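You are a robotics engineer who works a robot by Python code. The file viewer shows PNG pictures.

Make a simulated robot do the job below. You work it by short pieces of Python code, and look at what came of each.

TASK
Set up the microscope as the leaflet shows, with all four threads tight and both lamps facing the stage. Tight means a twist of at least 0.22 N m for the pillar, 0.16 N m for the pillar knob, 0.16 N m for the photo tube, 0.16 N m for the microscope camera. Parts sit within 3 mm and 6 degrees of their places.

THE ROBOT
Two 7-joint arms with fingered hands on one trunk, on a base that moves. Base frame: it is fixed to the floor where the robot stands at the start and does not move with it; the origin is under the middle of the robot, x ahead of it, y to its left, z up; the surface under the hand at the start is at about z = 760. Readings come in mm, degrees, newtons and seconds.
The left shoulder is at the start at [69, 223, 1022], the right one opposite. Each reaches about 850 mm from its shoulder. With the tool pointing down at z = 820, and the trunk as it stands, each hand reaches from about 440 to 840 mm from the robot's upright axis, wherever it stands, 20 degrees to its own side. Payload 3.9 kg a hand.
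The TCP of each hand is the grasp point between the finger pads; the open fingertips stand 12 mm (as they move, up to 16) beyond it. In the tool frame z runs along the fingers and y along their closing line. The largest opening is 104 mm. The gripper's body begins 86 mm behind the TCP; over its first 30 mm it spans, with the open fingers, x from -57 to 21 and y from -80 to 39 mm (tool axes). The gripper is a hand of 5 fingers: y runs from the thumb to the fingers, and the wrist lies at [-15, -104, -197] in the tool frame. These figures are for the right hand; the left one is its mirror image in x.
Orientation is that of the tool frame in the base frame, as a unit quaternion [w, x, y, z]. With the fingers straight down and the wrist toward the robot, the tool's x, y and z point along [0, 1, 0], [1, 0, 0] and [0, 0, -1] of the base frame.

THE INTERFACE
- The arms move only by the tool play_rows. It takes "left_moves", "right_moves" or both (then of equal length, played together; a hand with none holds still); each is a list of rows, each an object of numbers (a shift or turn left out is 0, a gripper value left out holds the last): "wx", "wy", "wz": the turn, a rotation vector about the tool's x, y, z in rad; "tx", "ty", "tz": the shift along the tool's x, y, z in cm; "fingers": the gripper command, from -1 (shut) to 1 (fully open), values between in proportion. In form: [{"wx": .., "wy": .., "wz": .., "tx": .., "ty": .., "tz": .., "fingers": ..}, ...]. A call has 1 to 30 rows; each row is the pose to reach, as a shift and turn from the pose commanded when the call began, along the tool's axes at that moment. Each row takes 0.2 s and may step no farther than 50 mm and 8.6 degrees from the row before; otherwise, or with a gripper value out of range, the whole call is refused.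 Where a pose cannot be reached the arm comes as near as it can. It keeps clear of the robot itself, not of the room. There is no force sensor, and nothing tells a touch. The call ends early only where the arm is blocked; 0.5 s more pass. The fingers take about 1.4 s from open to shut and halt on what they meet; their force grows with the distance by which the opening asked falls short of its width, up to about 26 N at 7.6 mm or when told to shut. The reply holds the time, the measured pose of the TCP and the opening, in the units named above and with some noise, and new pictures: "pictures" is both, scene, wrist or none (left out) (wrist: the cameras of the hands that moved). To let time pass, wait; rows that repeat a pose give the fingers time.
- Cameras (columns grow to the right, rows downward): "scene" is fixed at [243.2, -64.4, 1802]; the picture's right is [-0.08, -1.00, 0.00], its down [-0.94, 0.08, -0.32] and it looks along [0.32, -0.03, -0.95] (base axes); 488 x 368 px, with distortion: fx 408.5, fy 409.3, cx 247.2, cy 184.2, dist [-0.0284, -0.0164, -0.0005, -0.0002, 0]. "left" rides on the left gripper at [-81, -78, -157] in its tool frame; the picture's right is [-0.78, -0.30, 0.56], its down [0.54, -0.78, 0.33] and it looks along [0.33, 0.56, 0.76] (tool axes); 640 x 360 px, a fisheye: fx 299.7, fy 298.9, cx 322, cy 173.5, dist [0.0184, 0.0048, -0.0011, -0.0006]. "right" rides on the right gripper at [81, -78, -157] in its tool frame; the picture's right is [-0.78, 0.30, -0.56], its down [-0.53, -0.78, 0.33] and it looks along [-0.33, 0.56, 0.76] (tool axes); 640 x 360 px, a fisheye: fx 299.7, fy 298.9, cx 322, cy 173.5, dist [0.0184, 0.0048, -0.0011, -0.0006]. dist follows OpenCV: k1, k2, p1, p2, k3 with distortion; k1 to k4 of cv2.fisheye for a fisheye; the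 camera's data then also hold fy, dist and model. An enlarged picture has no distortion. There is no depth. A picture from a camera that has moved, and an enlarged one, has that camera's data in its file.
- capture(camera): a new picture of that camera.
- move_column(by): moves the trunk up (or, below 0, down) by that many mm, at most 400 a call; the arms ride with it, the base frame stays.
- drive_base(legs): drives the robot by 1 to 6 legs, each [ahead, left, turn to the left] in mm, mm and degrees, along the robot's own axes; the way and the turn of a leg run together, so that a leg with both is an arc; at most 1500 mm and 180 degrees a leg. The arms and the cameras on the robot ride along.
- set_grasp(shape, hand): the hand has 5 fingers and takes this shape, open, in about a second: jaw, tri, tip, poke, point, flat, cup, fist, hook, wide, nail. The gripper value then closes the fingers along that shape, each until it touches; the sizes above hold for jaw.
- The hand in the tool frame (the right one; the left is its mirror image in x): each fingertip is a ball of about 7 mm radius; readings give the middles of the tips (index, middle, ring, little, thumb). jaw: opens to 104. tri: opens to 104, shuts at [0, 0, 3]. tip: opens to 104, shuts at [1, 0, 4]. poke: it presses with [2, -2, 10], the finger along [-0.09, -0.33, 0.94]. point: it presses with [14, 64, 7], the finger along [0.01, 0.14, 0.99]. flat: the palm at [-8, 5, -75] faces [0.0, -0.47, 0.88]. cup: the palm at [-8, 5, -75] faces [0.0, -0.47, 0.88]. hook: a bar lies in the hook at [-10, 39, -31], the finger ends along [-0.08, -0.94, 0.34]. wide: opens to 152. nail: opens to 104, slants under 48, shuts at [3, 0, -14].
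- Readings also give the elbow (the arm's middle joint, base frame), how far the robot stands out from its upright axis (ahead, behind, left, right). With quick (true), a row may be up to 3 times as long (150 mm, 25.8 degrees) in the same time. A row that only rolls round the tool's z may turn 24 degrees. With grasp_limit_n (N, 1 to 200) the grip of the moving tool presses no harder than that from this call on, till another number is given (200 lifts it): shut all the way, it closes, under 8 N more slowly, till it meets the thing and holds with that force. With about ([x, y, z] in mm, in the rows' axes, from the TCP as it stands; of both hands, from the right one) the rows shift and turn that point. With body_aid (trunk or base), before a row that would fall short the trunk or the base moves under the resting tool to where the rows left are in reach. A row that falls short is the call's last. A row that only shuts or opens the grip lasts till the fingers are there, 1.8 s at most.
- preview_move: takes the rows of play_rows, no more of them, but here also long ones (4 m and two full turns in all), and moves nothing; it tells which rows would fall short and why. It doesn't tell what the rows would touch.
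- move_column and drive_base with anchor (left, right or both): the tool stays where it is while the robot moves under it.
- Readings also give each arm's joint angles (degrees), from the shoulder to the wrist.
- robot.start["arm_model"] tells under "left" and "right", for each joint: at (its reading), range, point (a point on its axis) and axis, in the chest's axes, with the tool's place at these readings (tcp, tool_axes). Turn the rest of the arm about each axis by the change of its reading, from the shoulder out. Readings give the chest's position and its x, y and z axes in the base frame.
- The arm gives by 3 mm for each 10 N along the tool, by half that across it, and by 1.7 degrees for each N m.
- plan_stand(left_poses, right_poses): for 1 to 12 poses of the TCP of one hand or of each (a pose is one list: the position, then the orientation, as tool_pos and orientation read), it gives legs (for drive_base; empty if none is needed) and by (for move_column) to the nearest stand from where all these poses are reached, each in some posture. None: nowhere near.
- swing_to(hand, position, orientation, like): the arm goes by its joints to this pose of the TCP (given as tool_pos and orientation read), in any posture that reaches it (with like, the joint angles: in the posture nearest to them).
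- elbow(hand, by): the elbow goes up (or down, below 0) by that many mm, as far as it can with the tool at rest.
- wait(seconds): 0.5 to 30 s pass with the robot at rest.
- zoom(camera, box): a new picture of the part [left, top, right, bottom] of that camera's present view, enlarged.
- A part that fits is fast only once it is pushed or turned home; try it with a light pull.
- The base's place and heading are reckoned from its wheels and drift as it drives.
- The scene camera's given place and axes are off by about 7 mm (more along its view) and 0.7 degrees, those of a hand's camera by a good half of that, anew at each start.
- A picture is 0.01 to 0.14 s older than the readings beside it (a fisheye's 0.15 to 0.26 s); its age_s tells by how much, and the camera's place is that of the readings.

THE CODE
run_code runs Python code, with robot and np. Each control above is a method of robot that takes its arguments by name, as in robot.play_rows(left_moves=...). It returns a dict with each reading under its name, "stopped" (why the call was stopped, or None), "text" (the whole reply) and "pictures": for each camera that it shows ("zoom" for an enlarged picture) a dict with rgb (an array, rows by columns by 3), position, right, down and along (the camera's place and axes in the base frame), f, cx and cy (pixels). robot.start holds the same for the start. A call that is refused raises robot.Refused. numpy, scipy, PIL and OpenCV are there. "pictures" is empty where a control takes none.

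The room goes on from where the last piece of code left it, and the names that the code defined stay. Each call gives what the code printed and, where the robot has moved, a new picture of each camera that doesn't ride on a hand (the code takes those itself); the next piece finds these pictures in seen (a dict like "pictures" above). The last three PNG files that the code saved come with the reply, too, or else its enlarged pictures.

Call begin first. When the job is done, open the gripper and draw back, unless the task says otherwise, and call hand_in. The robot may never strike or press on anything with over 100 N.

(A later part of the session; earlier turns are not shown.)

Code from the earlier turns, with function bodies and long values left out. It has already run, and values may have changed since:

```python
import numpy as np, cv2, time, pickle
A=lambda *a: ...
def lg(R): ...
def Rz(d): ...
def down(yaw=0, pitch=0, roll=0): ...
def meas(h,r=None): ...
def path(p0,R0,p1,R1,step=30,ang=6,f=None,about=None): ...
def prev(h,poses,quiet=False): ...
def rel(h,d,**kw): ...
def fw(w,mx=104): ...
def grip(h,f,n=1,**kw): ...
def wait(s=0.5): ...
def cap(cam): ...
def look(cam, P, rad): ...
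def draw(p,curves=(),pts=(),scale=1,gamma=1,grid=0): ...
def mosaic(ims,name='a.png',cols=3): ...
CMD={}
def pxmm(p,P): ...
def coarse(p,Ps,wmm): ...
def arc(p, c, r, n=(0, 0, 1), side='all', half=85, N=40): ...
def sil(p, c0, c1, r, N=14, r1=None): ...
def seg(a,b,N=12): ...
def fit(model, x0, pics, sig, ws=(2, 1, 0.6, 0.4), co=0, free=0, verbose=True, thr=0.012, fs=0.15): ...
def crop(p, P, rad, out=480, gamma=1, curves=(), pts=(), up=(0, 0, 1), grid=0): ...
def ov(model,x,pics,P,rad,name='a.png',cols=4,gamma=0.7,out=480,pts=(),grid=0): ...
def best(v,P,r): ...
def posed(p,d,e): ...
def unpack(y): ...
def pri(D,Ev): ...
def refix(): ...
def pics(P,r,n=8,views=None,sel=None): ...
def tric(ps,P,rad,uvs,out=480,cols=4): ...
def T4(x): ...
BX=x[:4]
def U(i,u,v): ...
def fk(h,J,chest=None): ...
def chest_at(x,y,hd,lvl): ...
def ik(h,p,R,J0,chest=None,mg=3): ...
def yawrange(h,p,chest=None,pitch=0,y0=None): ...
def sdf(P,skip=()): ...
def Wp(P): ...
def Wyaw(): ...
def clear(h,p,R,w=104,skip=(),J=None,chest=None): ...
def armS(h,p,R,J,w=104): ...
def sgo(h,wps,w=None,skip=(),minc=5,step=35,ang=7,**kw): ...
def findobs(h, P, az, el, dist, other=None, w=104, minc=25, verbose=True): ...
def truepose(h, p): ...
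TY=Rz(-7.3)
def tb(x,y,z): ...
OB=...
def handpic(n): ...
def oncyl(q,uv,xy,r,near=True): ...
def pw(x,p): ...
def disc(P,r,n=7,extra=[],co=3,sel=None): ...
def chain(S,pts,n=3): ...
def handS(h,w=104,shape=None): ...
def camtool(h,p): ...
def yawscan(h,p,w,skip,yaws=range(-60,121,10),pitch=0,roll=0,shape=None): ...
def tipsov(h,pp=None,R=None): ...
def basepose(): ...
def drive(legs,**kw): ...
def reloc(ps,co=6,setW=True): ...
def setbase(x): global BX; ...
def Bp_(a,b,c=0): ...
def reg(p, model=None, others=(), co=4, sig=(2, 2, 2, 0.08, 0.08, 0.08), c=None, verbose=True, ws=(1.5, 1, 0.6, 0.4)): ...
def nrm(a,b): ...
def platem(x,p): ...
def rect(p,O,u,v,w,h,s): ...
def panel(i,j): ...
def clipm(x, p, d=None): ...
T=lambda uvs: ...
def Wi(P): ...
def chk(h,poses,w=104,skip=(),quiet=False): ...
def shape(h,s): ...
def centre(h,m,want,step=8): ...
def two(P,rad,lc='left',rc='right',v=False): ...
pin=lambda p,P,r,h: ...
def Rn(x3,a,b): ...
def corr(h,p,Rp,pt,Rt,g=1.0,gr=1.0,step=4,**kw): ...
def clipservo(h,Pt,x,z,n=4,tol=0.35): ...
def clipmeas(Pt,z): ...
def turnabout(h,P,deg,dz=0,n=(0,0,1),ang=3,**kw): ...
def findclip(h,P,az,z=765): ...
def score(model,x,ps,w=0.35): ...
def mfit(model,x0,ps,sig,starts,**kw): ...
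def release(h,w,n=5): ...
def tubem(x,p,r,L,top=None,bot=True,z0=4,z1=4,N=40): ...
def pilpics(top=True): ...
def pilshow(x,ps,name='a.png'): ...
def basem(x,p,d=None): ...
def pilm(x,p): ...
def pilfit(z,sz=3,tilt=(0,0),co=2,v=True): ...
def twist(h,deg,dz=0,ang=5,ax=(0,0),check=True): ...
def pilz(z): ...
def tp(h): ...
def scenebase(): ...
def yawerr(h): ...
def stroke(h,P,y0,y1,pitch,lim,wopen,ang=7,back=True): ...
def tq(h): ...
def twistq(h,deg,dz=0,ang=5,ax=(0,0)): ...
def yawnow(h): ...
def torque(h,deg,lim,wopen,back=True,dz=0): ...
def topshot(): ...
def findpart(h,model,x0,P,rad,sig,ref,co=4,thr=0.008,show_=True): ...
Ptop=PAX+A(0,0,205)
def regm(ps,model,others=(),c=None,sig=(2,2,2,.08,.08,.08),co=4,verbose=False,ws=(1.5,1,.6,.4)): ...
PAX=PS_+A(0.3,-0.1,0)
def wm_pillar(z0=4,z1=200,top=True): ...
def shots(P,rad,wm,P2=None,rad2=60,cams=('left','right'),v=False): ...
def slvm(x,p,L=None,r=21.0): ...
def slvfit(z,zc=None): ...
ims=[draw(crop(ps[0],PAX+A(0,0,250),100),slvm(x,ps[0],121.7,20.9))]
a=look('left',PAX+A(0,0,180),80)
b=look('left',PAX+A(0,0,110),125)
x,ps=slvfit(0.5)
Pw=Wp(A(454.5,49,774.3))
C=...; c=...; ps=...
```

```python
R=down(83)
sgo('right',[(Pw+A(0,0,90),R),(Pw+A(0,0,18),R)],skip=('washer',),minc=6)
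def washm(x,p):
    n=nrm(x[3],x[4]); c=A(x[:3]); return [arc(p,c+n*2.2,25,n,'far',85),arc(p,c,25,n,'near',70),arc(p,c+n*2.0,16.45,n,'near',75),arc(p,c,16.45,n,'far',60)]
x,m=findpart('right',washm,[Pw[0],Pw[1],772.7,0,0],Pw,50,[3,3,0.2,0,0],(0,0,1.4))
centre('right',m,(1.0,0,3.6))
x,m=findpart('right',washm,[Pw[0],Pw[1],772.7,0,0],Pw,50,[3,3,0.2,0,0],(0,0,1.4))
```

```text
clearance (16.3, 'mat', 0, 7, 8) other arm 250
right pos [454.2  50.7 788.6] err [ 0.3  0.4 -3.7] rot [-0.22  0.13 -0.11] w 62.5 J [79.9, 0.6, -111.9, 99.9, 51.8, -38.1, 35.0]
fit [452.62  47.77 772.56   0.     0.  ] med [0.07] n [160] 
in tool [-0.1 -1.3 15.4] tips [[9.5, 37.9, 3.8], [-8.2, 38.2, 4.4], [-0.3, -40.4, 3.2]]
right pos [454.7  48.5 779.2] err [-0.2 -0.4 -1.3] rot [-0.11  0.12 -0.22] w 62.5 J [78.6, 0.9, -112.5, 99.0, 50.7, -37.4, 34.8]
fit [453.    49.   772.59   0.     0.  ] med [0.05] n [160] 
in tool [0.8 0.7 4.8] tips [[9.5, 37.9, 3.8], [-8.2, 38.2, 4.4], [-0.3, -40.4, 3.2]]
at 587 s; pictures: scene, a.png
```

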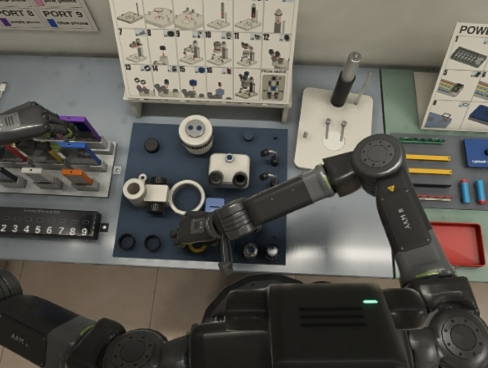

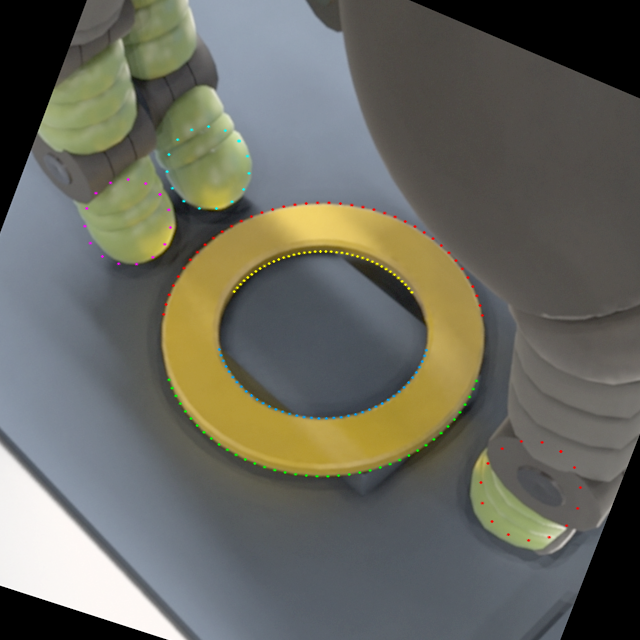

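```python
rel('right',(0,0,-1.2)); grip('right',-1,n=3,grasp_limit_n=6)
rel('right',(0,0,20),step=5); a=look('right',Pw+A(0,0,20),45); del OB['washer']
R=down(40)
sgo('right',[(Pw+A(0,0,130),None),((600,-150,980),down(60)),((740,-320,1040),R),(Ptop+A(0,0,45),R),(Ptop+A(0,0,26),R)],minc=8,step=28)
o=findobs('left',Ptop+A(0,0,-20),-48,16,480,other=[CMD['right'],(PAX+A(0,0,150),R)],minc=40)
sgo('left',[((640,100,1040),down(-55,25)),o],minc=25)
ps=shots(Ptop+A(0,0,10),55,wm_pillar(126,200),v=True)
x=fit(washm,[*(meas('right')[0]-A(0,0,5)),0,0],ps,[3,3,3,5,5],co=4,ws=(3,2,1,.6,.4)); print(x[:3]-Ptop)
ov(lambda x,p:washm(x,p)+wm_pillar(126,200)(p),x,ps,Ptop+A(0,0,10),55,out=800)
```

```text
right pos [454.   47.5 778.6] err [-0.9 -1.4 -0.7] rot [-0.22  0.13 -0.22] w 62.5 J [78.5, 0.9, -112.6, 99.0, 50.5, -37.4, 34.8]
right width 42.8 tips [[9.4, 28.9, 3.7], [-8.5, 27.7, 3.3], [-24.8, -7.0, -62.4], [-35.0, -7.1, -67.5], [-0.7, -29.3, 3.2]]
right pos [454.8  48.1 798.5] err [-0.1 -0.8 -0.8] rot [-0.11  0.12 -0.22] w 43.2 J [80.7, 1.2, -111.1, 101.0, 52.6, -38.8, 34.8]
clearance (9.2, 'pillar', 40, 27, 28) other arm 241
right pos [ 826.6 -366.6 1010.5] err [ 0.2 -2.3 -1.5] rot [0.15 0.06 0.2 ] w 42.8 J [97.1, 36.6, -93.0, 56.6, 107.6, -57.5, -23.8]
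obs [670. -76. 994.] ((101.6, 'tubes', 40), 217, array([ 52.,  43., -49., 113.,  59., -44.,  10.]), (50, -90)) 62
clearance (86.3, 'phones', 40, 0, 12) other arm 266
left pos [671.3 -77.5 992.7] err [ 1.2 -1.6 -0.9] rot [-0.   -0.26 -0.18] w 23.7 J [48.8, 41.1, -45.7, 113.5, 59.1, -46.0, 8.2]
fit [ 0.01 -0.12 -0.08  0.02  0.01  0.04] med [0.06, 0.03] n [242, 108] 
fit [-0.   -0.01 -0.    0.05  0.02 -0.01] med [0.11, 0.09] n [212, 153] 
fit [ 827.58 -366.11 1004.55   -0.2     0.77] med [0.15, 0.17] n [137, 142] 
[ 1.1586 -1.7934 18.5522]
at 601 s; pictures: scene, a.png
```

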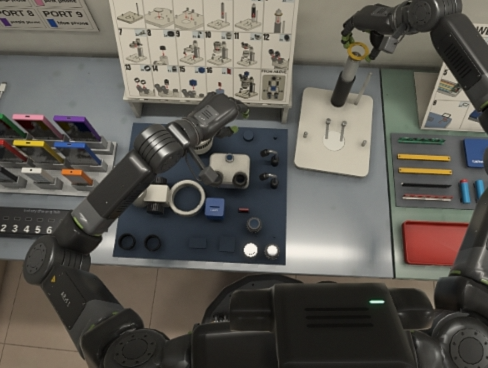

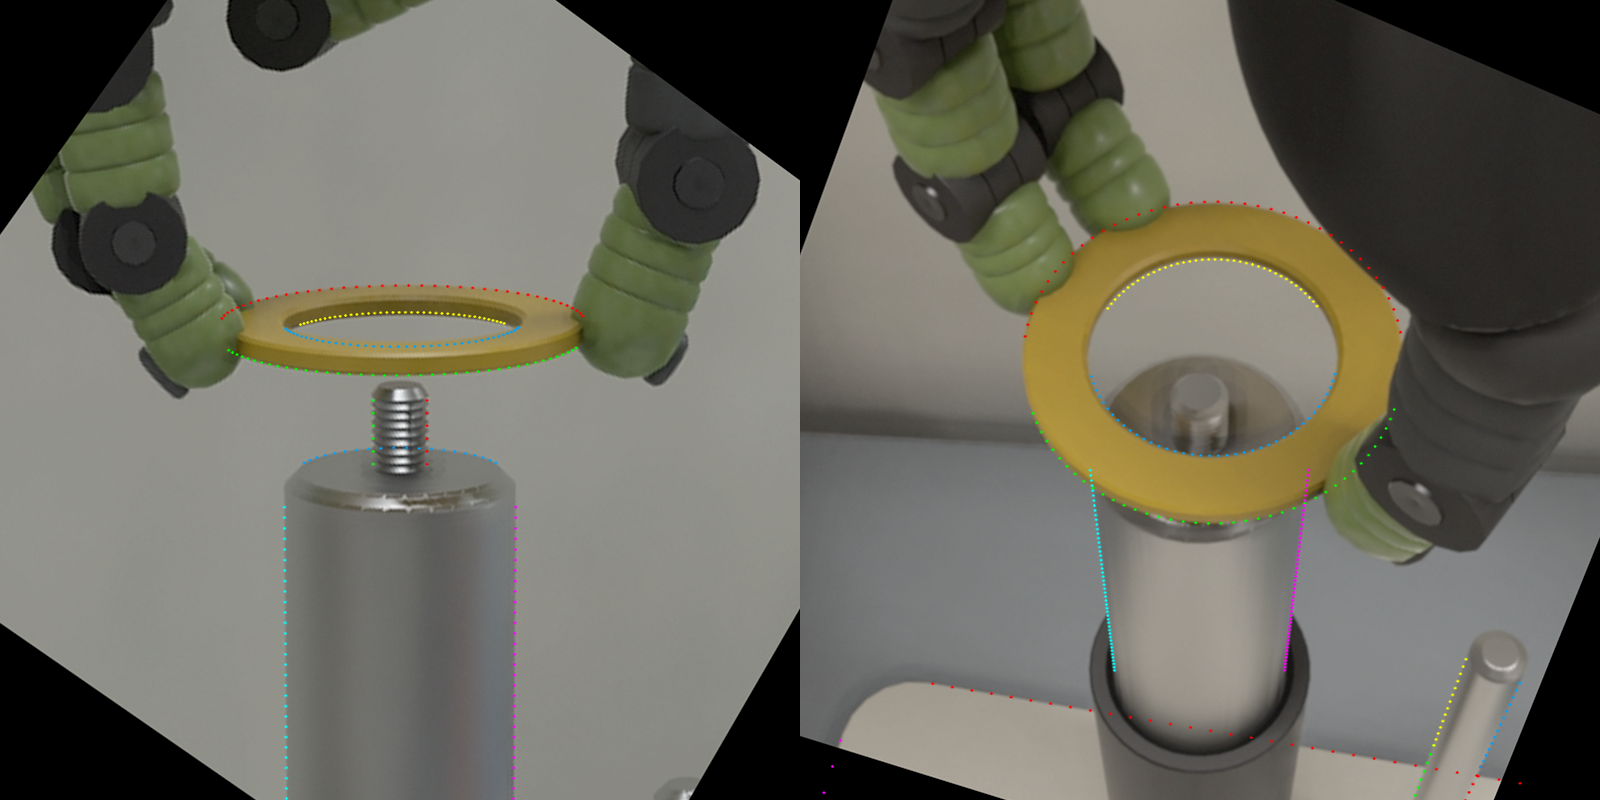

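```python
def washfit(z):
    ps=shots(PAX+A(0,0,z),55,wm_pillar(126,max(135,min(200,z-8)),top=True))
    x=fit(washm,[*(PAX+A(0,0,z)),0,0],ps,[3,3,3,5,5],co=3,ws=(2,1,.6,.4)); print('offset',(x[:3]-PAX).round(2)); return x,ps
for k in range(3):
    corr('right',x[:3],Rn(0,*x[3:]),PAX+A(0,0,208),np.eye(3),gr=0.5 if k==0 else 0); x,ps=washfit(208)
    if np.linalg.norm((x[:3]-PAX)[:2])<0.6: break
rel('right',(0,0,-12),step=1.5); x,ps=washfit(196); ims=[draw(crop(ps[0],PAX+A(0,0,205),60,640),washm(x,ps[0]))]
if x[2]-PAX[2]<198 and abs(x[3:]).max()<4:
    c,C=CMD['right']; turnabout('right',c+C@A(0.8,0,4),4,n=C[:,1])
    rel('right',(0,0,-22),step=3); x,ps=washfit(174); ims.append(draw(crop(ps[0],PAX+A(0,0,195),60,640),washm(x,ps[0])))
mosaic(ims)
```

```text
right pos [ 825.3 -362.5  994.9] err [ 0.1 -0.  -1.6] rot [-0.13 -0.09  0.2 ] w 42.8 J [95.7, 37.0, -93.1, 58.2, 106.6, -55.8, -22.9]
fit [ 825.56 -362.07  989.16   -0.28    0.63] med [0.18, 0.15] n [146, 140] 
offset [ -0.76   2.15 208.16]
right pos [ 825.5 -366.1  996.8] err [-0.4 -1.5  0.5] rot [-0.13 -0.09  0.1 ] w 42.8 J [95.7, 37.2, -92.9, 58.0, 106.7, -56.0, -23.2]
fit [ 825.71 -364.52  989.9    -0.25    0.55] med [0.18, 0.15] n [147, 140] 
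offset [ -0.61  -0.31 208.9 ]
right pos [ 826.7 -364.1  994.5] err [ 0.2  0.2 -0.9] rot [-0.13 -0.09  0.2 ] w 42.8 J [95.5, 36.8, -92.8, 57.5, 106.7, -55.9, -23.5]
fit [ 826.62 -363.5   988.41   -0.17    0.67] med [0.14, 0.18] n [146, 140] 
offset [  0.3    0.71 207.41]
right pos [ 827.2 -365.2  982.4] err [ 0.7 -0.9 -1. ] rot [-0.13 -0.09  0.2 ] w 43.0 J [94.2, 36.9, -92.7, 57.6, 106.3, -54.9, -23.7]
fit [ 826.19 -363.92  976.49   -0.37    0.91] med [0.14, 0.18] n [120, 107] 
offset [ -0.13   0.29 195.49]
right pos [ 828.1 -365.1  981.7] err [ 1.4 -0.6 -1.6] rot [-0.03  0.03  0.15] w 43.0 J [92.7, 35.4, -90.2, 52.5, 110.4, -58.1, -27.1]
right pos [ 828.1 -364.5  960.8] err [ 1.4  0.  -0.5] rot [-0.03  0.03  0.15] w 43.0 J [90.4, 35.4, -89.8, 52.5, 109.8, -56.3, -27.8]
fit [ 826.29 -363.87  954.07    1.75   -1.65] med [0.1, 0.17] n [92, 89] 
offset [ -0.03   0.34 173.07]
at 611 s; pictures: scene, a.png
```

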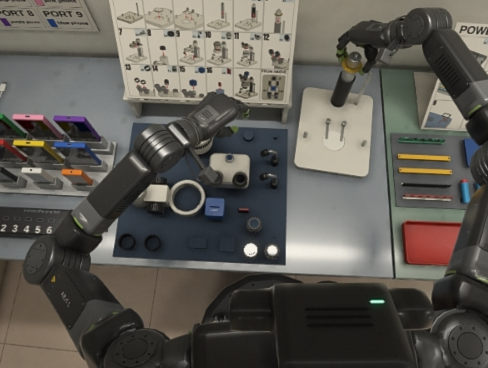

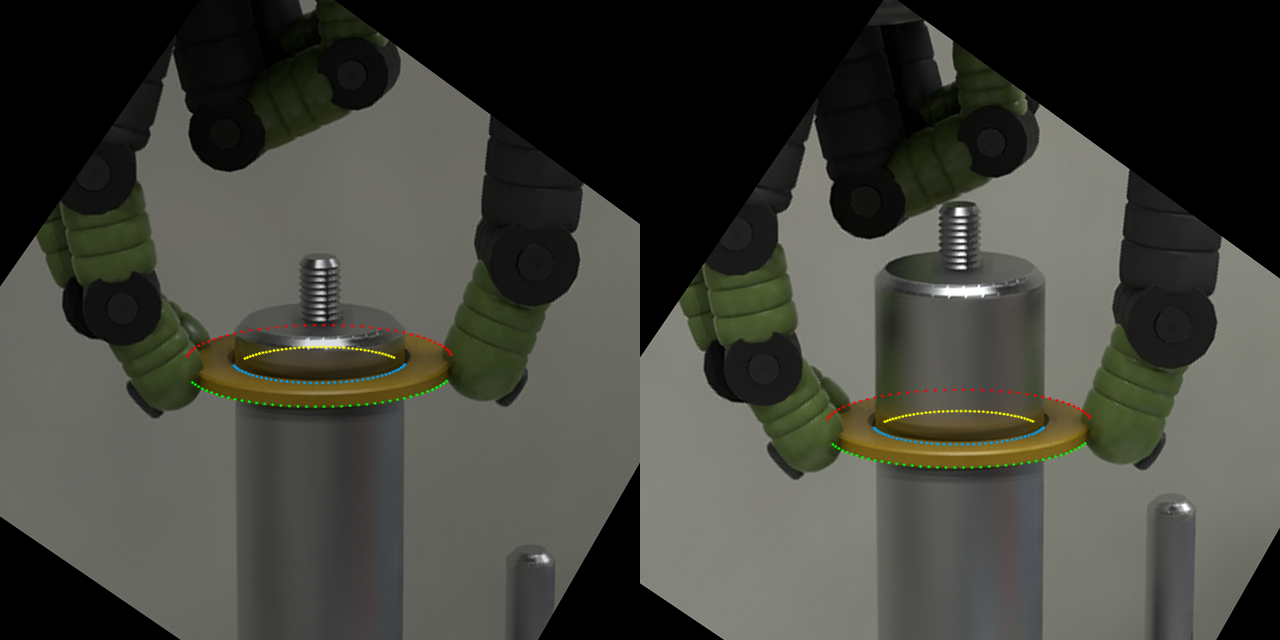

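```python
rel('right',(0,0,-28),step=3); wait(0.5); a=look('left',PAX+A(0,0,170),70)
release('right',60,n=8); wait(0.5); b=look('left',PAX+A(0,0,150),70)
rel('right',(0,0,95),step=15); x,ps=washfit(122)
mosaic([crop(a,PAX+A(0,0,170),70,640),crop(b,PAX+A(0,0,150),70,640),draw(crop(ps[0],PAX+A(0,0,125),50,640),washm(x,ps[0]))])
CV=pics((578,135,800),85,8)
ov(None,None,CV,(578,135,800),100,'b.png',grid=40)
```

```text
right pos [ 827.  -364.7  933. ] err [ 0.3 -0.2 -0.3] rot [-0.03  0.03  0.15] w 43.0 J [88.9, 35.0, -92.3, 51.8, 112.0, -53.2, -29.7]
right width 59.6
right pos [ 827.1 -365.1 1026.9] err [ 0.4 -0.6 -1.4] rot [-0.03  0.03  0.15] w 59.7 J [97.0, 34.9, -89.2, 51.4, 110.2, -62.8, -25.7]
fit [ 826.15 -363.81  903.36   -0.07    0.17] med [0.11, 0.12] n [102, 101] 
offset [ -0.17   0.4  122.36]
views [17, 13, 12, 11, 8, 10, 7, 18]
at 619 s; pictures: scene, a.png, b.png
```

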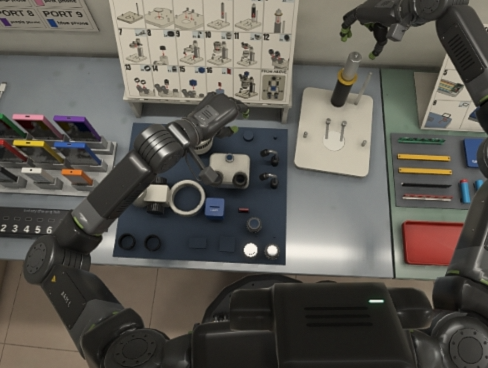

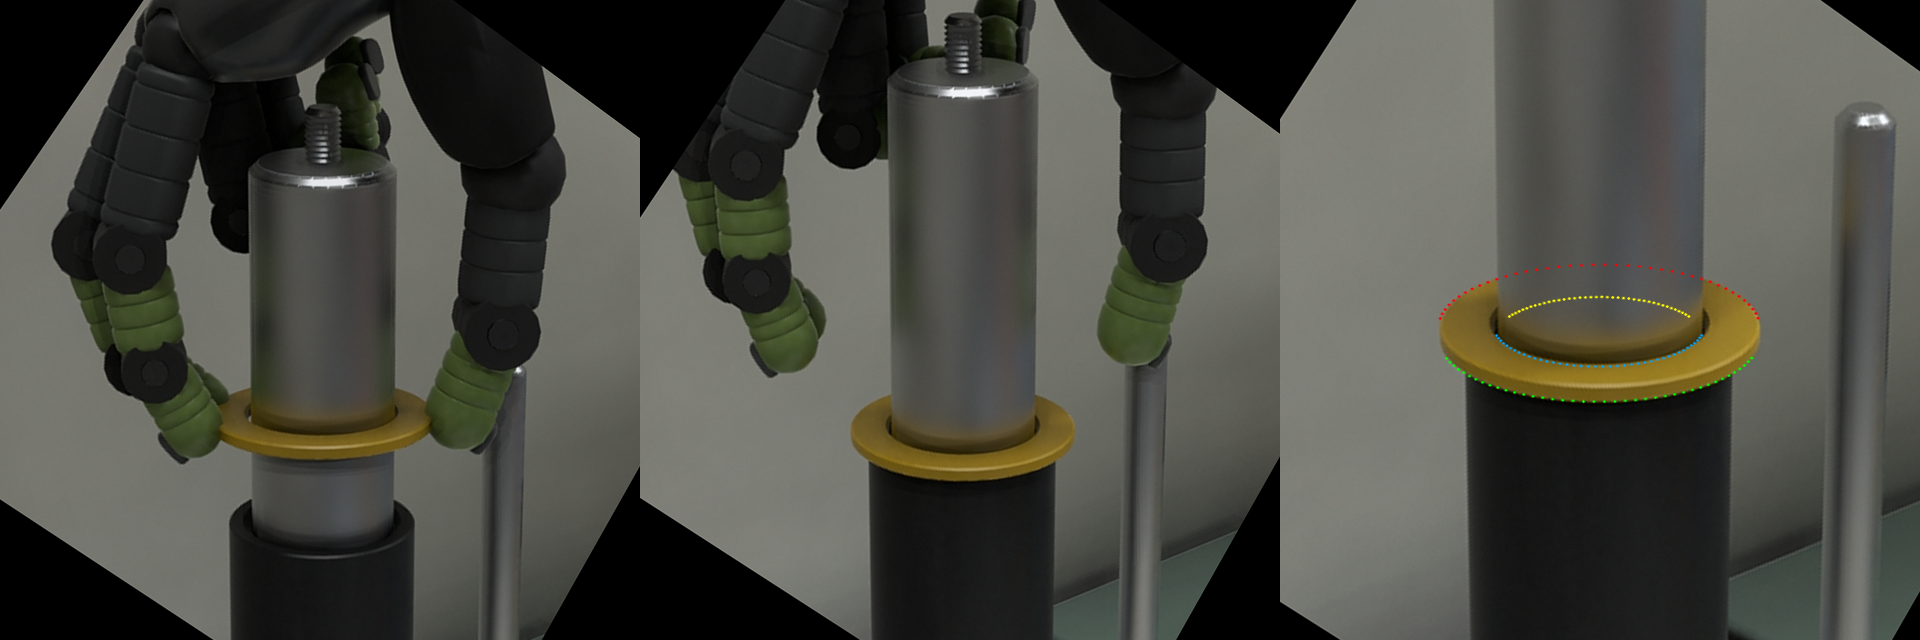

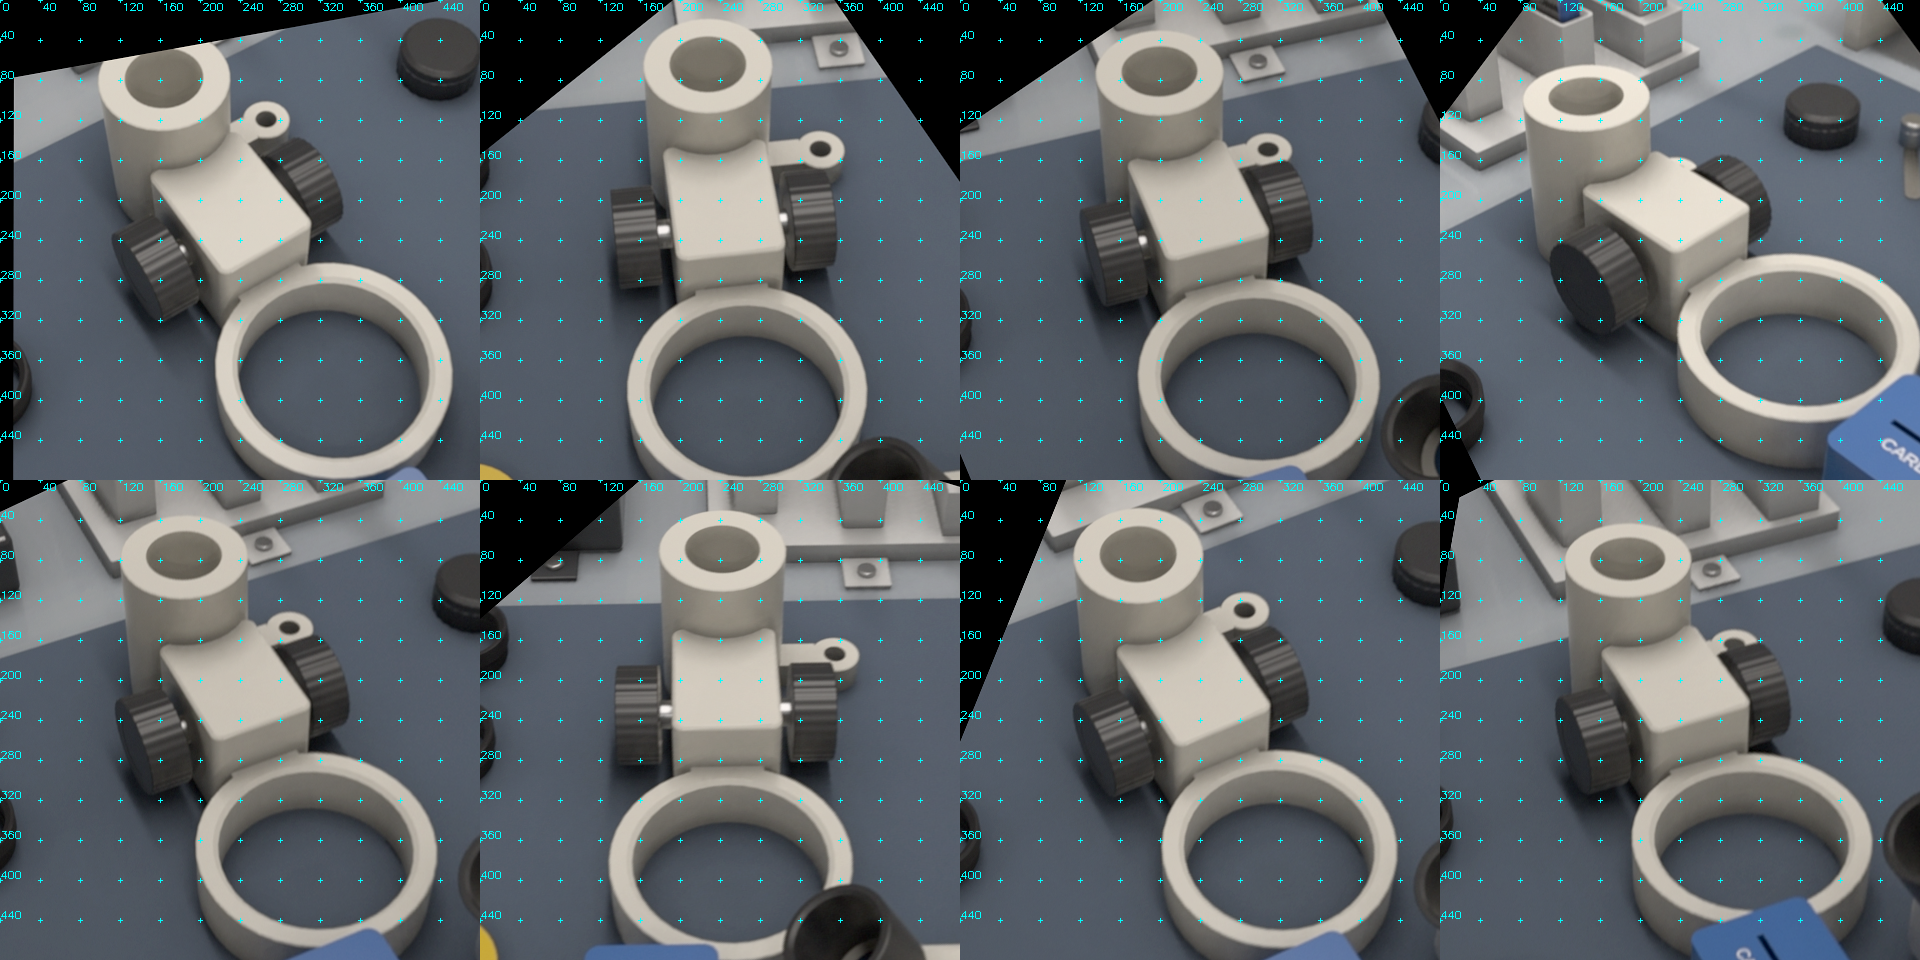

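```python
P=(578,135,800); T=lambda uvs:tric(CV,P,100,uvs)
ct_=T([(163,78),(707,64),(1159,71),(1586,96),(183,555),(722,549),(1137,554),(1627,559)])
ey=T([(266,120),(820,149),(1268,149),None,(289,628),(835,654),(1244,610),None])
k1=T([(225,273),(679,259),(1167,259),(1674,251),(218,740),(674,731),(1179,745),(1655,731)])
k2=T([(309,222),(783,248),(1267,233),(1748,205),(308,704),(779,729),(1269,706),(1748,706)])
rc=A(572.27,70.94,790.73); az=np.degrees(np.arctan2(*(ct_-rc)[1::-1])); print('az',az,np.linalg.norm((ct_-rc)[:2]))
for n,v in (('ey',ey),('k1',k1),('k2',k2)): print(n,Rz(-az)@(v-A(ct_[0],ct_[1],765)))
CDm=A(78,27,16.5,125,47,25.7,-52,4.5*0+5.3,11,22,22,-78,54)
def carm(x,p,d=None,held=False):
    H,ro,ri,L,rr,hr,ye,re,reo,he,wb,xb,hb=CDm if d is None else d
    R=Rn(*x[3:6]); c=A(x[:3]); W=lambda P:A(P)@R.T+c; n=R[:,2]; cs=[]
    up=lambda P:(p['o']-P)@n>0
    t=W((0,0,H)); cs+=[arc(p,t,ro,n,'far' if up(t) else 'near',88,30)]
    if up(t): cs+=[arc(p,t,ri,n,'all',N=40)]
    cs+=sil(p,W((0,0,hb+2)),W((0,0,H-2)),ro,10)
    t=W((-L,0,hr)); cs+=[arc(p,t,rr,n,'far',88,40),arc(p,W((-L,0,0)),rr,n,'near',80,36)]+sil(p,W((-L,0,2)),W((-L,0,hr-2)),rr,8)
    e=W((0,ye,he)); cs+=[arc(p,e,re,n,'all',N=20),arc(p,e,reo,n,'far',80,14)]
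    if held: cs+=sil(p,W((0,0,2)),W((0,0,hb)),ro,20)+[arc(p,c,ro,n,'near',80,24)]
    return cs
d0=CDm.copy(); d0[0]=ct_[2]-765; d0[9]=ey[2]-765
CV2=CV+pics((578,135,800),60,8,sel=[0,1,2,3,4,5,6,19])
x=fit(lambda x,p:carm(x[:6],p,x[6:]),[ct_[0],ct_[1],765,az,0,0,*d0],CV2,[1,1,0,1,0,0,2,2,1,1,1,1,1,1,1,2,0,0,0],ws=(1.5,1,.6,.4))
CX=x[:6]; CDm=x[6:]
ov(carm,CX,CV2[:4]+CV2[8:12],P,100)
```

```text
tri [588.1 194.9 841.6] miss [0.18, 0.05, 0.11, 0.28, 0.18, 0.28, 0.24, 0.09]
tri [640.1 188.5 778.1] miss [0.48, 0.1, 0.2, 0.02, 0.28, 0.32]
tri [557.6 120.3 813.7] miss [0.47, 0.09, 0.93, 0.76, 0.77, 1.16, 0.31, 0.3]
tri [599.4 116.1 812.9] miss [0.76, 0.51, 0.23, 1.21, 0.88, 1.48, 0.31, 0.88]
az 82.71890863465157 124.91975421334763
ey [  0.3301 -52.3373  13.1034]
k1 [-77.8268  20.8411  48.6904]
k2 [-76.6554 -21.2017  47.8955]
views [0, 19]
fit [588.29 194.89 765.    82.65   0.     0.    76.84  26.8   15.92 124.98  46.86  25.72 -51.92   4.79  10.96  13.86  22.   -78.    54.  ] med [0.08, 0.06, 0.14, 0.11, 0.1, 0.13, 0.11, 0.13, 0.13, 0.12] n [175, 196, 200, 181, 199, 186, 198, 194, 117, 177]
at 619 s; pictures: a.png
```

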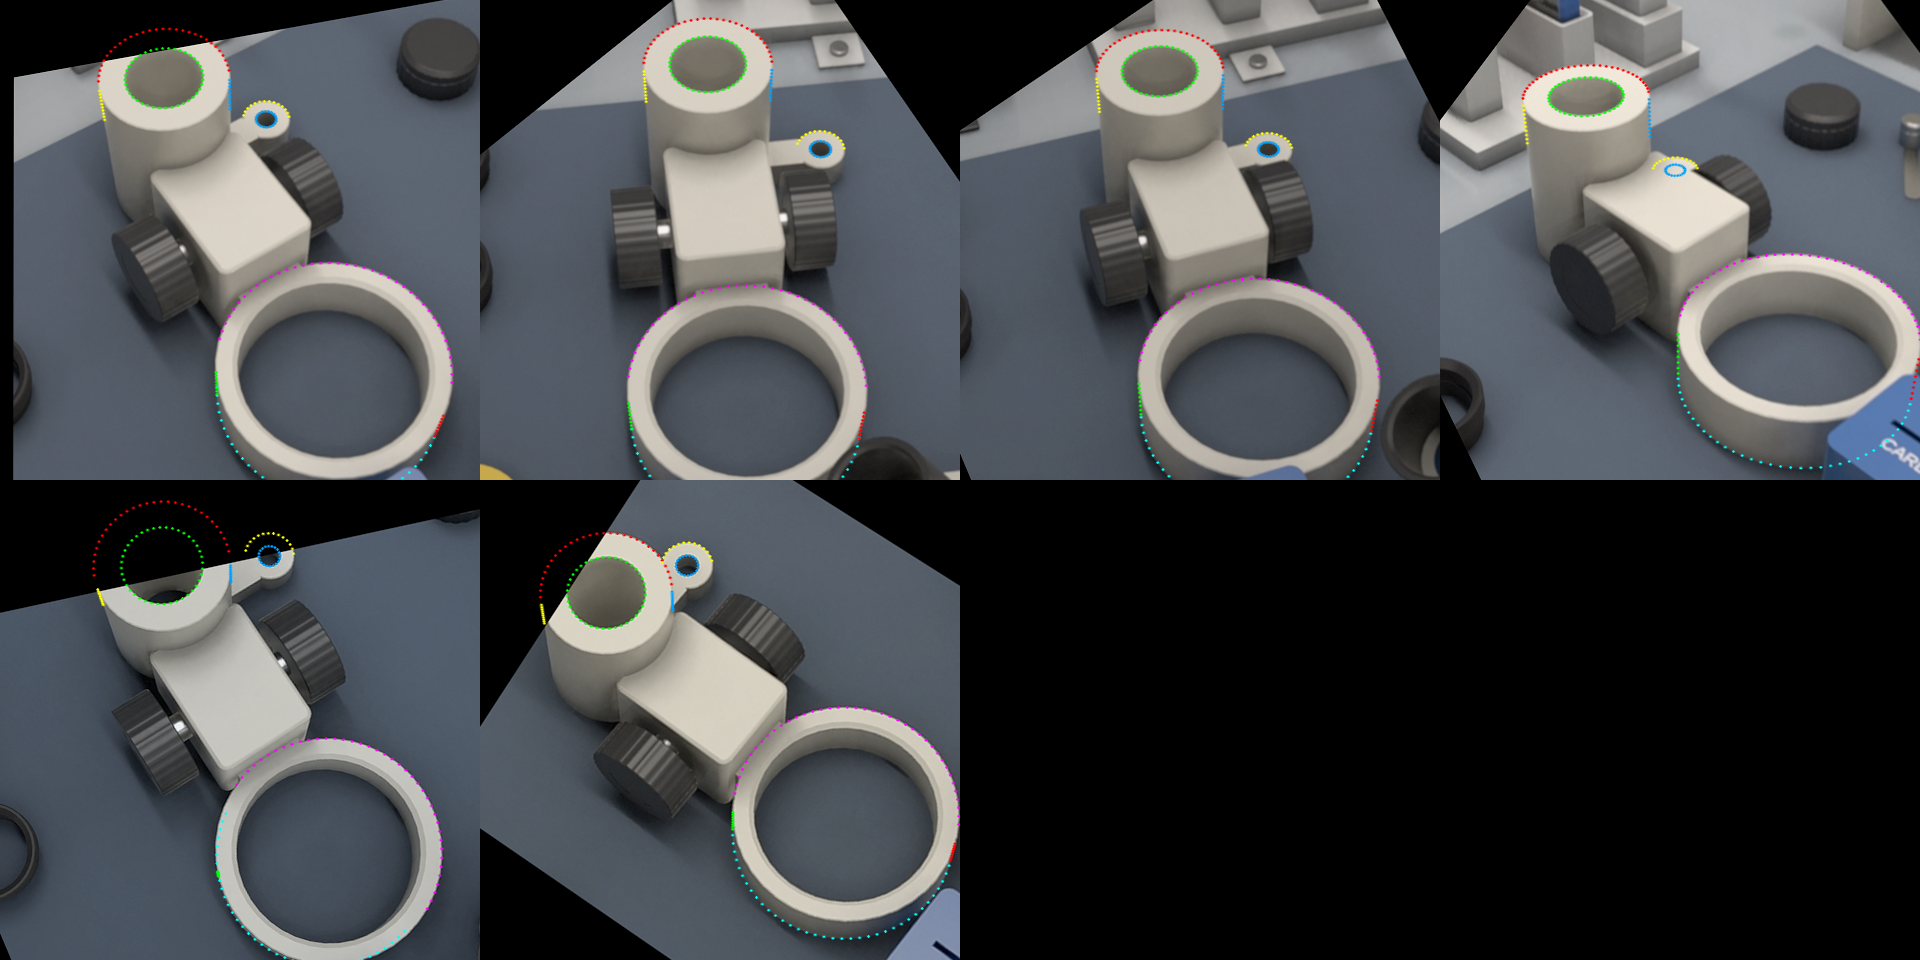

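```python
OB['sleeve']=('cyl',*Wi(PAX)[:2],25,906)
sgo('left',[(CMD['left'][0]+A(-30,40,30),None),((620,300,1040),down(-70,20))],minc=20)
sgo('right',[((700,-330,1060),down(50)),((600,-100,1000),down(75))])
drive([[0,110,0]])
Pc=Wp(CX[:3]+A(0,0,76.8)); R=down(83)
shape('right','tri'); grip('right',fw(70))
sgo('right',[(Pc+A(0,0,70),R),(Pc+A(0,0,20),R)],skip=('carrtop',),minc=8)
x,m=findpart('right',carm,[*Wp(CX[:3]),CX[3]+Wyaw(),0,0],Pc+A(0,-40,-40),100,[4,4,0.3,1,0,0],(0,0,76.8),co=5)
```

```text
clearance (101.4, 'phones', 40, 10, 12) other arm 299
left pos [ 620.3  298.5 1038.8] err [ 0.3 -1.5 -1.2] rot [-0.48  0.03 -0.13] w 23.7 J [48.9, 68.0, -23.2, 71.7, 122.6, -91.6, -68.8]
clearance (28.6, 'pillar', 10, 0, 12) other arm 314
right pos [600.7 -99.9 999.3] err [ 0.7  0.1 -0.7] rot [0.03 0.23 0.3 ] w 59.9 J [100.0, 28.6, -95.4, 102.9, 97.2, -49.8, -1.4]
robot [169.2, -21.2, 0.2] chest [150.4, -17.6, 1174.7] out [510.0, 374.0, 645.0, 422.0]
left pos [ 618.1  410.6 1039.2] err [-3.4  2.3 -0.8] rot [-0.24 -0.01  0.02] w 23.7 J [50.3, 68.7, -24.9, 72.0, 123.4, -91.2, -68.7]
right pos [599.3  13.  998.6] err [-2.8  4.7 -1.4] rot [-0.08  0.24  0.2 ] w 59.9 J [100.0, 28.5, -95.4, 102.9, 97.2, -49.8, -1.3]
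right width 71.9 tips [[8.8, 43.2, 4.0], [-8.8, 42.5, 4.4], [-24.8, -7.2, -55.8], [-35.7, -7.9, -63.1], [-0.2, -41.4, 3.8]]
clearance (26.8, 'phones', 16, 6, 8) other arm 154
right pos [582.8 201.8 859.8] err [-4.6  5.4 -2. ] rot [-0.1   0.24  0.23] w 72.3 J [78.1, -4.2, -92.3, 72.7, 81.0, -47.9, -6.6]
fit [585.21 194.85 764.93  82.9    0.     0.  ] med [0.13] n [108] 
in tool [-4.  -6.5 18. ] tips [[9.0, 41.8, 3.8], [-8.8, 42.5, 4.4], [0.3, -42.4, 3.5]]
at 634 s; pictures: scene, a.png
```

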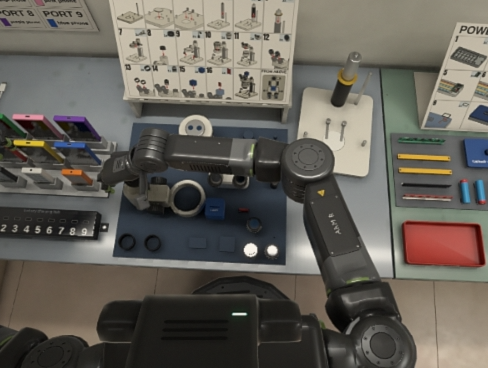

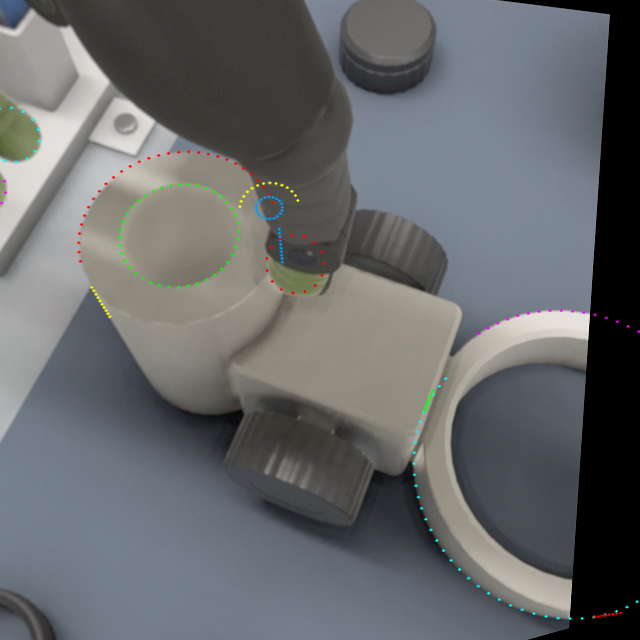

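```python
def softsync(h):
    P,R=tp(h); c,C=CMD[h]; w=lg(R@C.T); CMD[h]=(P,Rz(np.degrees(w[2])*0.5)@C)
centre('right',m,(0,0.3,-8)); softsync('right'); softsync('left')
x,m=findpart('right',carm,x,Pc+A(0,-40,-40),100,[3,3,0.3,1,0,0],(0,0,76.8),co=3,show_=False)
if np.linalg.norm(m-A(0,0.3,-8))>1.2: centre('right',m,(0,0.3,-8))
grip('right',-1,n=2,grasp_limit_n=8); grip('right',-1,n=3,grasp_limit_n=200)
rel('right',(0,0,25),step=4); wait(0.5)
for k in ('carrier','carrtop','ring'): OB.pop(k,None)
pr=look('right',Pc+A(-5,-55,-20),115); pl=look('left',Pc+A(-5,-55,-20),115)
x2=mfit(lambda x,p:carm(x,p,held=True),x+A(0,0,25,0,0,0),[pr],[3,3,3,2,5,5],[(0,0,0,0,0,-t) for t in (0,2,4,6)],co=3)
ov(lambda x,p:carm(x,p,held=True),x2,[pr,pl],Pc+A(-5,-55,-20),115,out=800)
```

```text
right pos [586.1 194.8 835.3] err [-4.5  5.6 -0.5] rot [-0.1   0.24  0.12] w 72.3 J [75.5, -3.5, -93.2, 71.4, 80.2, -46.1, -8.8]
fit [586.04 195.19 765.07  82.84   0.     0.  ] med [0.15] n [121] 
in tool [-0.5  0.6 -7.1] tips [[9.0, 41.8, 3.8], [-8.8, 42.5, 4.4], [0.3, -42.4, 3.5]]
right width 47.0 tips [[9.1, 31.7, 3.9], [-8.2, 31.4, 4.1], [-25.2, -7.2, -61.2], [-36.1, -6.8, -67.2], [0.3, -31.9, 2.5]]
right width 42.1 tips [[9.5, 30.5, 3.2], [-8.1, 30.3, 4.2], [-25.2, -5.3, -65.1], [-36.7, -6.3, -70.1], [0.8, -31.2, 3.1]]
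right pos [586.8 194.6 859.4] err [ 1.  -0.1 -0.5] rot [0.24 0.21 0.18] w 39.9 J [77.4, -2.8, -91.5, 73.6, 80.7, -48.0, -7.4]
best 0.2 [586.25 198.74 789.84  82.21   0.69  -3.58]
at 642 s; pictures: scene, a.png
```

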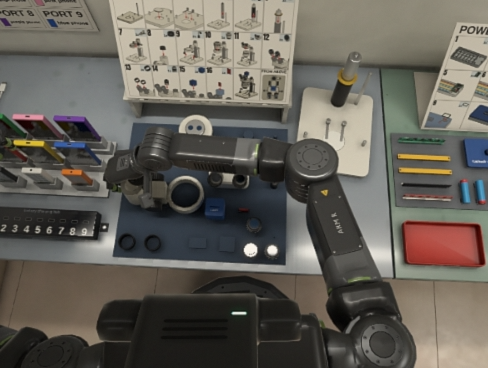

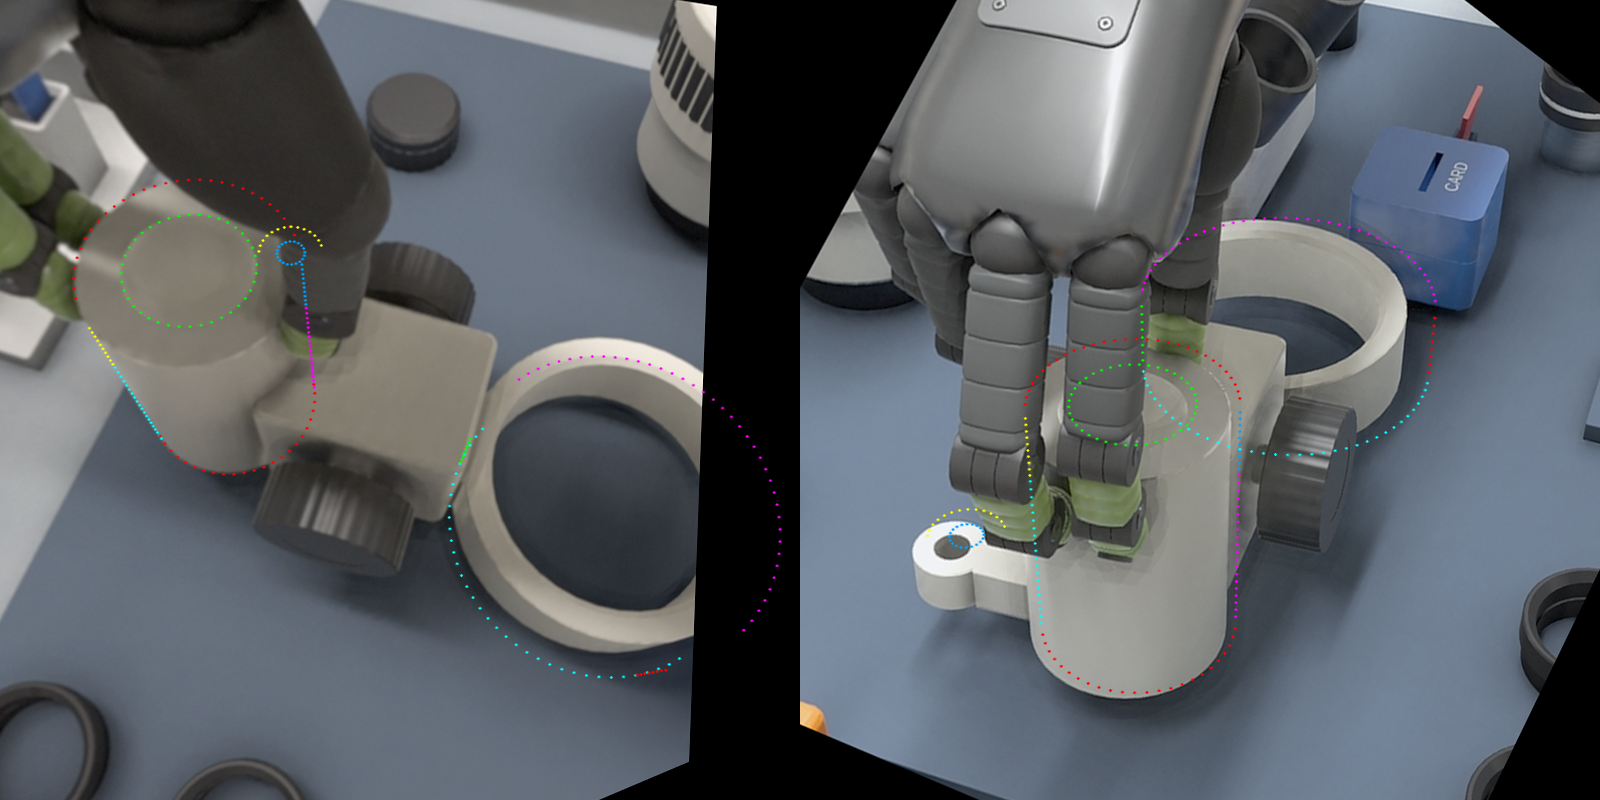

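```python
carh=lambda x,p:carm(x,p,held=True)
x2=mfit(carh,x2,[pr,pl],[3,3,3,3,5,5],[(0,0,0,a,0,t) for a in (2,4,6) for t in (0,-3,3)],co=0,ws=(3,2,1,.6,.4),free=1.5)
def intool(h,p,x):
    ct,cR=camtool(h,p); return cR.T@(x[:3]-ct),cR.T@Rn(*x[3:6])
def fromtool(h,p,it):
    ct,cR=camtool(h,p); R=cR@it[1]; n=R[:,2]; a,b=np.degrees(np.arctan(n[:2]/n[2])); Rr=Rn(0,a,b).T@R
    return np.r_[ct+cR@it[0],np.degrees(np.arctan2(Rr[1,0],Rr[0,0])),a,b]
xr=fit(carh,x2,[pr],[2,2,2,1,1,1],co=2); IT=intool('right',pr,xr)
rel('right',(0,0,110),step=12); wait(2)
P=CMD['right'][0]+A(-5,-55,-45); pr2=look('right',P,115)
x3=fit(carh,fromtool('right',pr2,IT),[pr2],[2,2,2,2,2,2],ws=(2,1,.6,.4)); IT2=intool('right',pr2,x3); print(IT[0],IT2[0],np.degrees(lg(IT2[1]@IT[1].T)))
mosaic([draw(crop(pr,Pc+A(-5,-55,-20),115,640),carh(xr,pr)),draw(crop(pl,Pc+A(-5,-55,-20),115,640),carh(x2,pl)),draw(crop(pr2,P,115,640),carh(x3,pr2))])
```

```text
best 0.09 [587.45 199.13 789.06  85.21   0.48  -3.65]
fit [586.75 199.4  789.28  85.34   0.55  -3.81] med [0.12] n [153] 
right pos [586.8 192.9 970.6] err [ 1.  -1.8  0.7] rot [-0.21  0.24  0.07] w 39.4 J [88.3, -2.1, -84.8, 78.1, 87.2, -57.5, -3.4]
fit [585.34 197.14 897.77  85.11   0.98  -3.48] med [0.06] n [153] 
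[-0.065   3.2423 69.7572] [ 0.0406  3.8818 70.8124] [-0.2399  0.4271  0.2712]
at 646 s; pictures: scene, a.png
```

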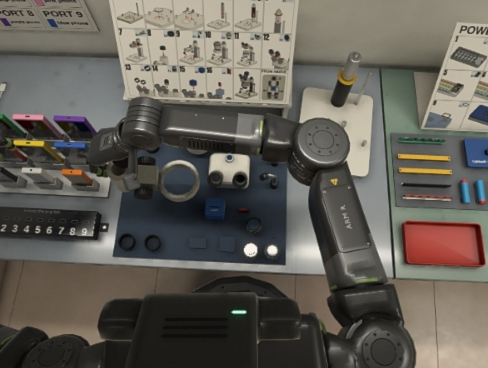

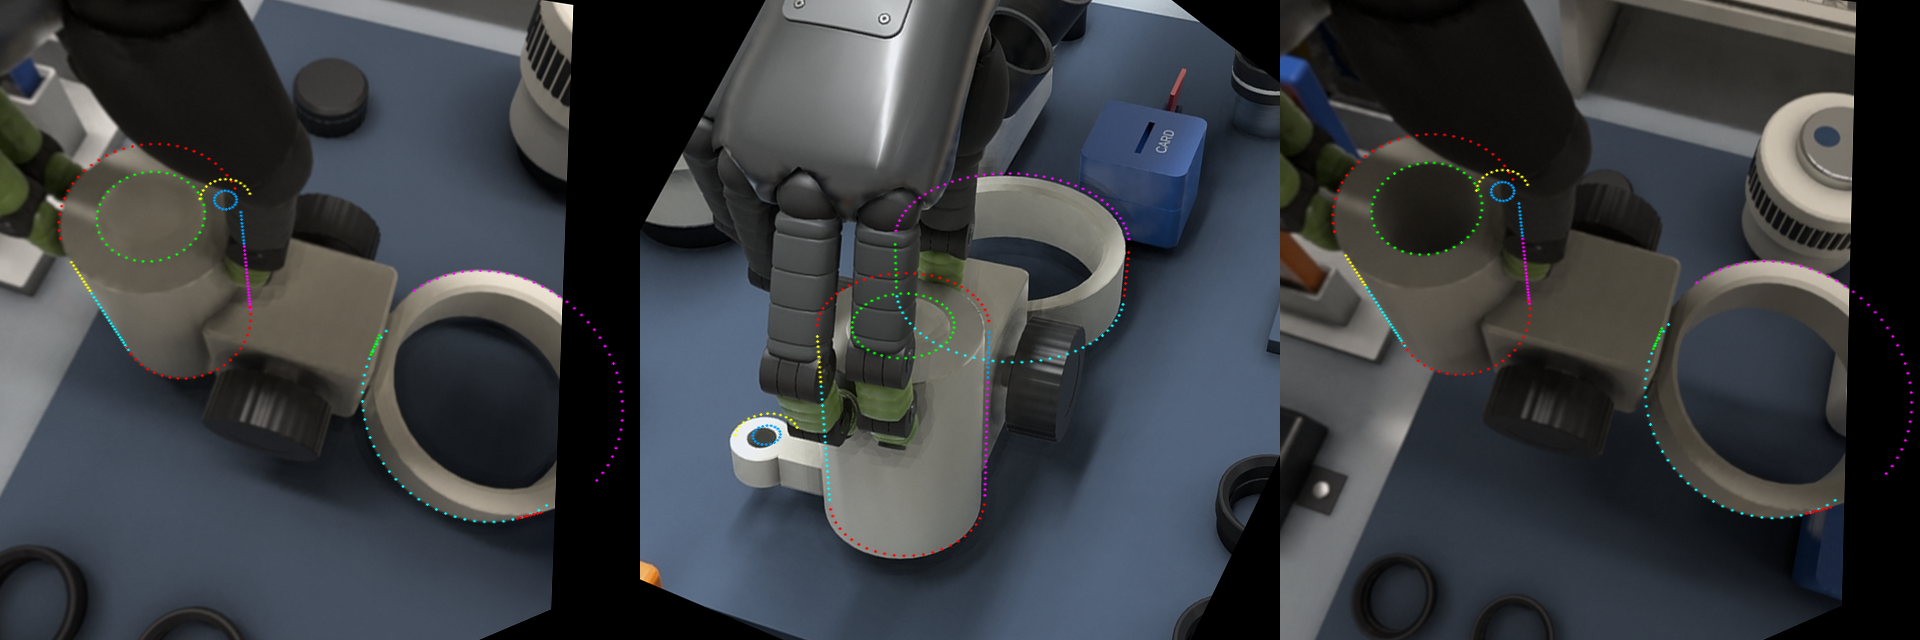

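```python
IT=IT2
def toolfor(it,p,Rp):
    R=Rp@it[1].T; return A(p)-R@it[0],R
sgo('right',[((590,150,1030),None),((620,-100,1050),down(45))],step=22,ang=4)
drive([[0,-110,0]]); softsync('right'); softsync('left')
pT,RT=toolfor(IT,PAX+A(0,0,235),Rz(BX[3]))
sgo('right',[((730,-320,pT[2]+10),RT),(pT,RT)],step=20,ang=4)
o=findobs('left',PAX+A(-40,10,200),-52,12,520,other=[CMD['right'],(pT-A(0,0,115),RT)],minc=40)
sgo('left',[((620,120,1060),down(-55,25)),o],minc=25); wait(0.5)
pl=look('left',Bp_(30,0),125); pr=look('right',Bp_(30,0),125); xl=reloc([pl],co=8); xr=reloc([pr],co=8); print(xl-BX,xr-BX)
mosaic([draw(crop(pl,Bp_(30,0),130,640),basem(xl,pl)),draw(crop(pr,Bp_(30,0),130,640),basem(xr,pr)),cap('left')])
```

```text
clearance (91.8, 'phones', 1, 0, 16) other arm 150
right pos [ 622.6 -100.  1049.8] err [ 2.6  0.  -0.2] rot [-0.27  0.24  0.08] w 39.0 J [95.1, 44.7, -80.6, 113.1, 81.0, -66.4, 26.4]
robot [171.5, -128.2, 0.9] chest [150.8, -128.5, 1180.8] out [516.0, 370.0, 645.0, 506.0]
left pos [ 617.1  304.6 1039.8] err [ 1.7 -5.3  0.7] rot [-0.12 -0.08 -0.55] w 23.7 J [49.5, 68.6, -25.1, 71.6, 123.4, -90.8, -69.4]
right pos [ 624.7 -206.8 1049.4] err [ 1.5 -5.3 -0.6] rot [-0.19  0.45 -0.37] w 39.0 J [95.1, 44.7, -80.6, 113.1, 81.0, -66.4, 26.4]
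clearance (73.0, 'wall', 16, 21, 22) other arm 446
right pos [ 827.5 -363.8 1086. ] err [ 0.1 -0.6 -0.9] rot [-0.25  0.26 -0.15] w 39.0 J [102.1, 31.3, -86.2, 64.3, 67.9, -80.9, 49.1]
obs [ 636.  -20. 1011.] ((114.9, 'tubes', 40), 214, array([ 46.,  55., -45., 121.,  71., -37.,  -9.]), (50, -90)) 61
clearance (105.6, 'phones', 40, 0, 11) other arm 298
left pos [ 635.5  -20.4 1010.9] err [-0.9 -0.5 -0.1] rot [-0.28  0.19 -0.31] w 23.7 J [43.1, 54.0, -40.8, 121.2, 72.2, -38.3, -11.5]
fit [ 705.16 -333.72  780.4   -13.44] med [0.1] n [225] 
fit [ 703.75 -333.07  780.38  -13.44] med [0.17] n [148] 
[ 0.7577  0.8789 -0.5969  0.1996] [-0.6506  1.5286 -0.616   0.2018]
at 662 s; pictures: scene, a.png
```

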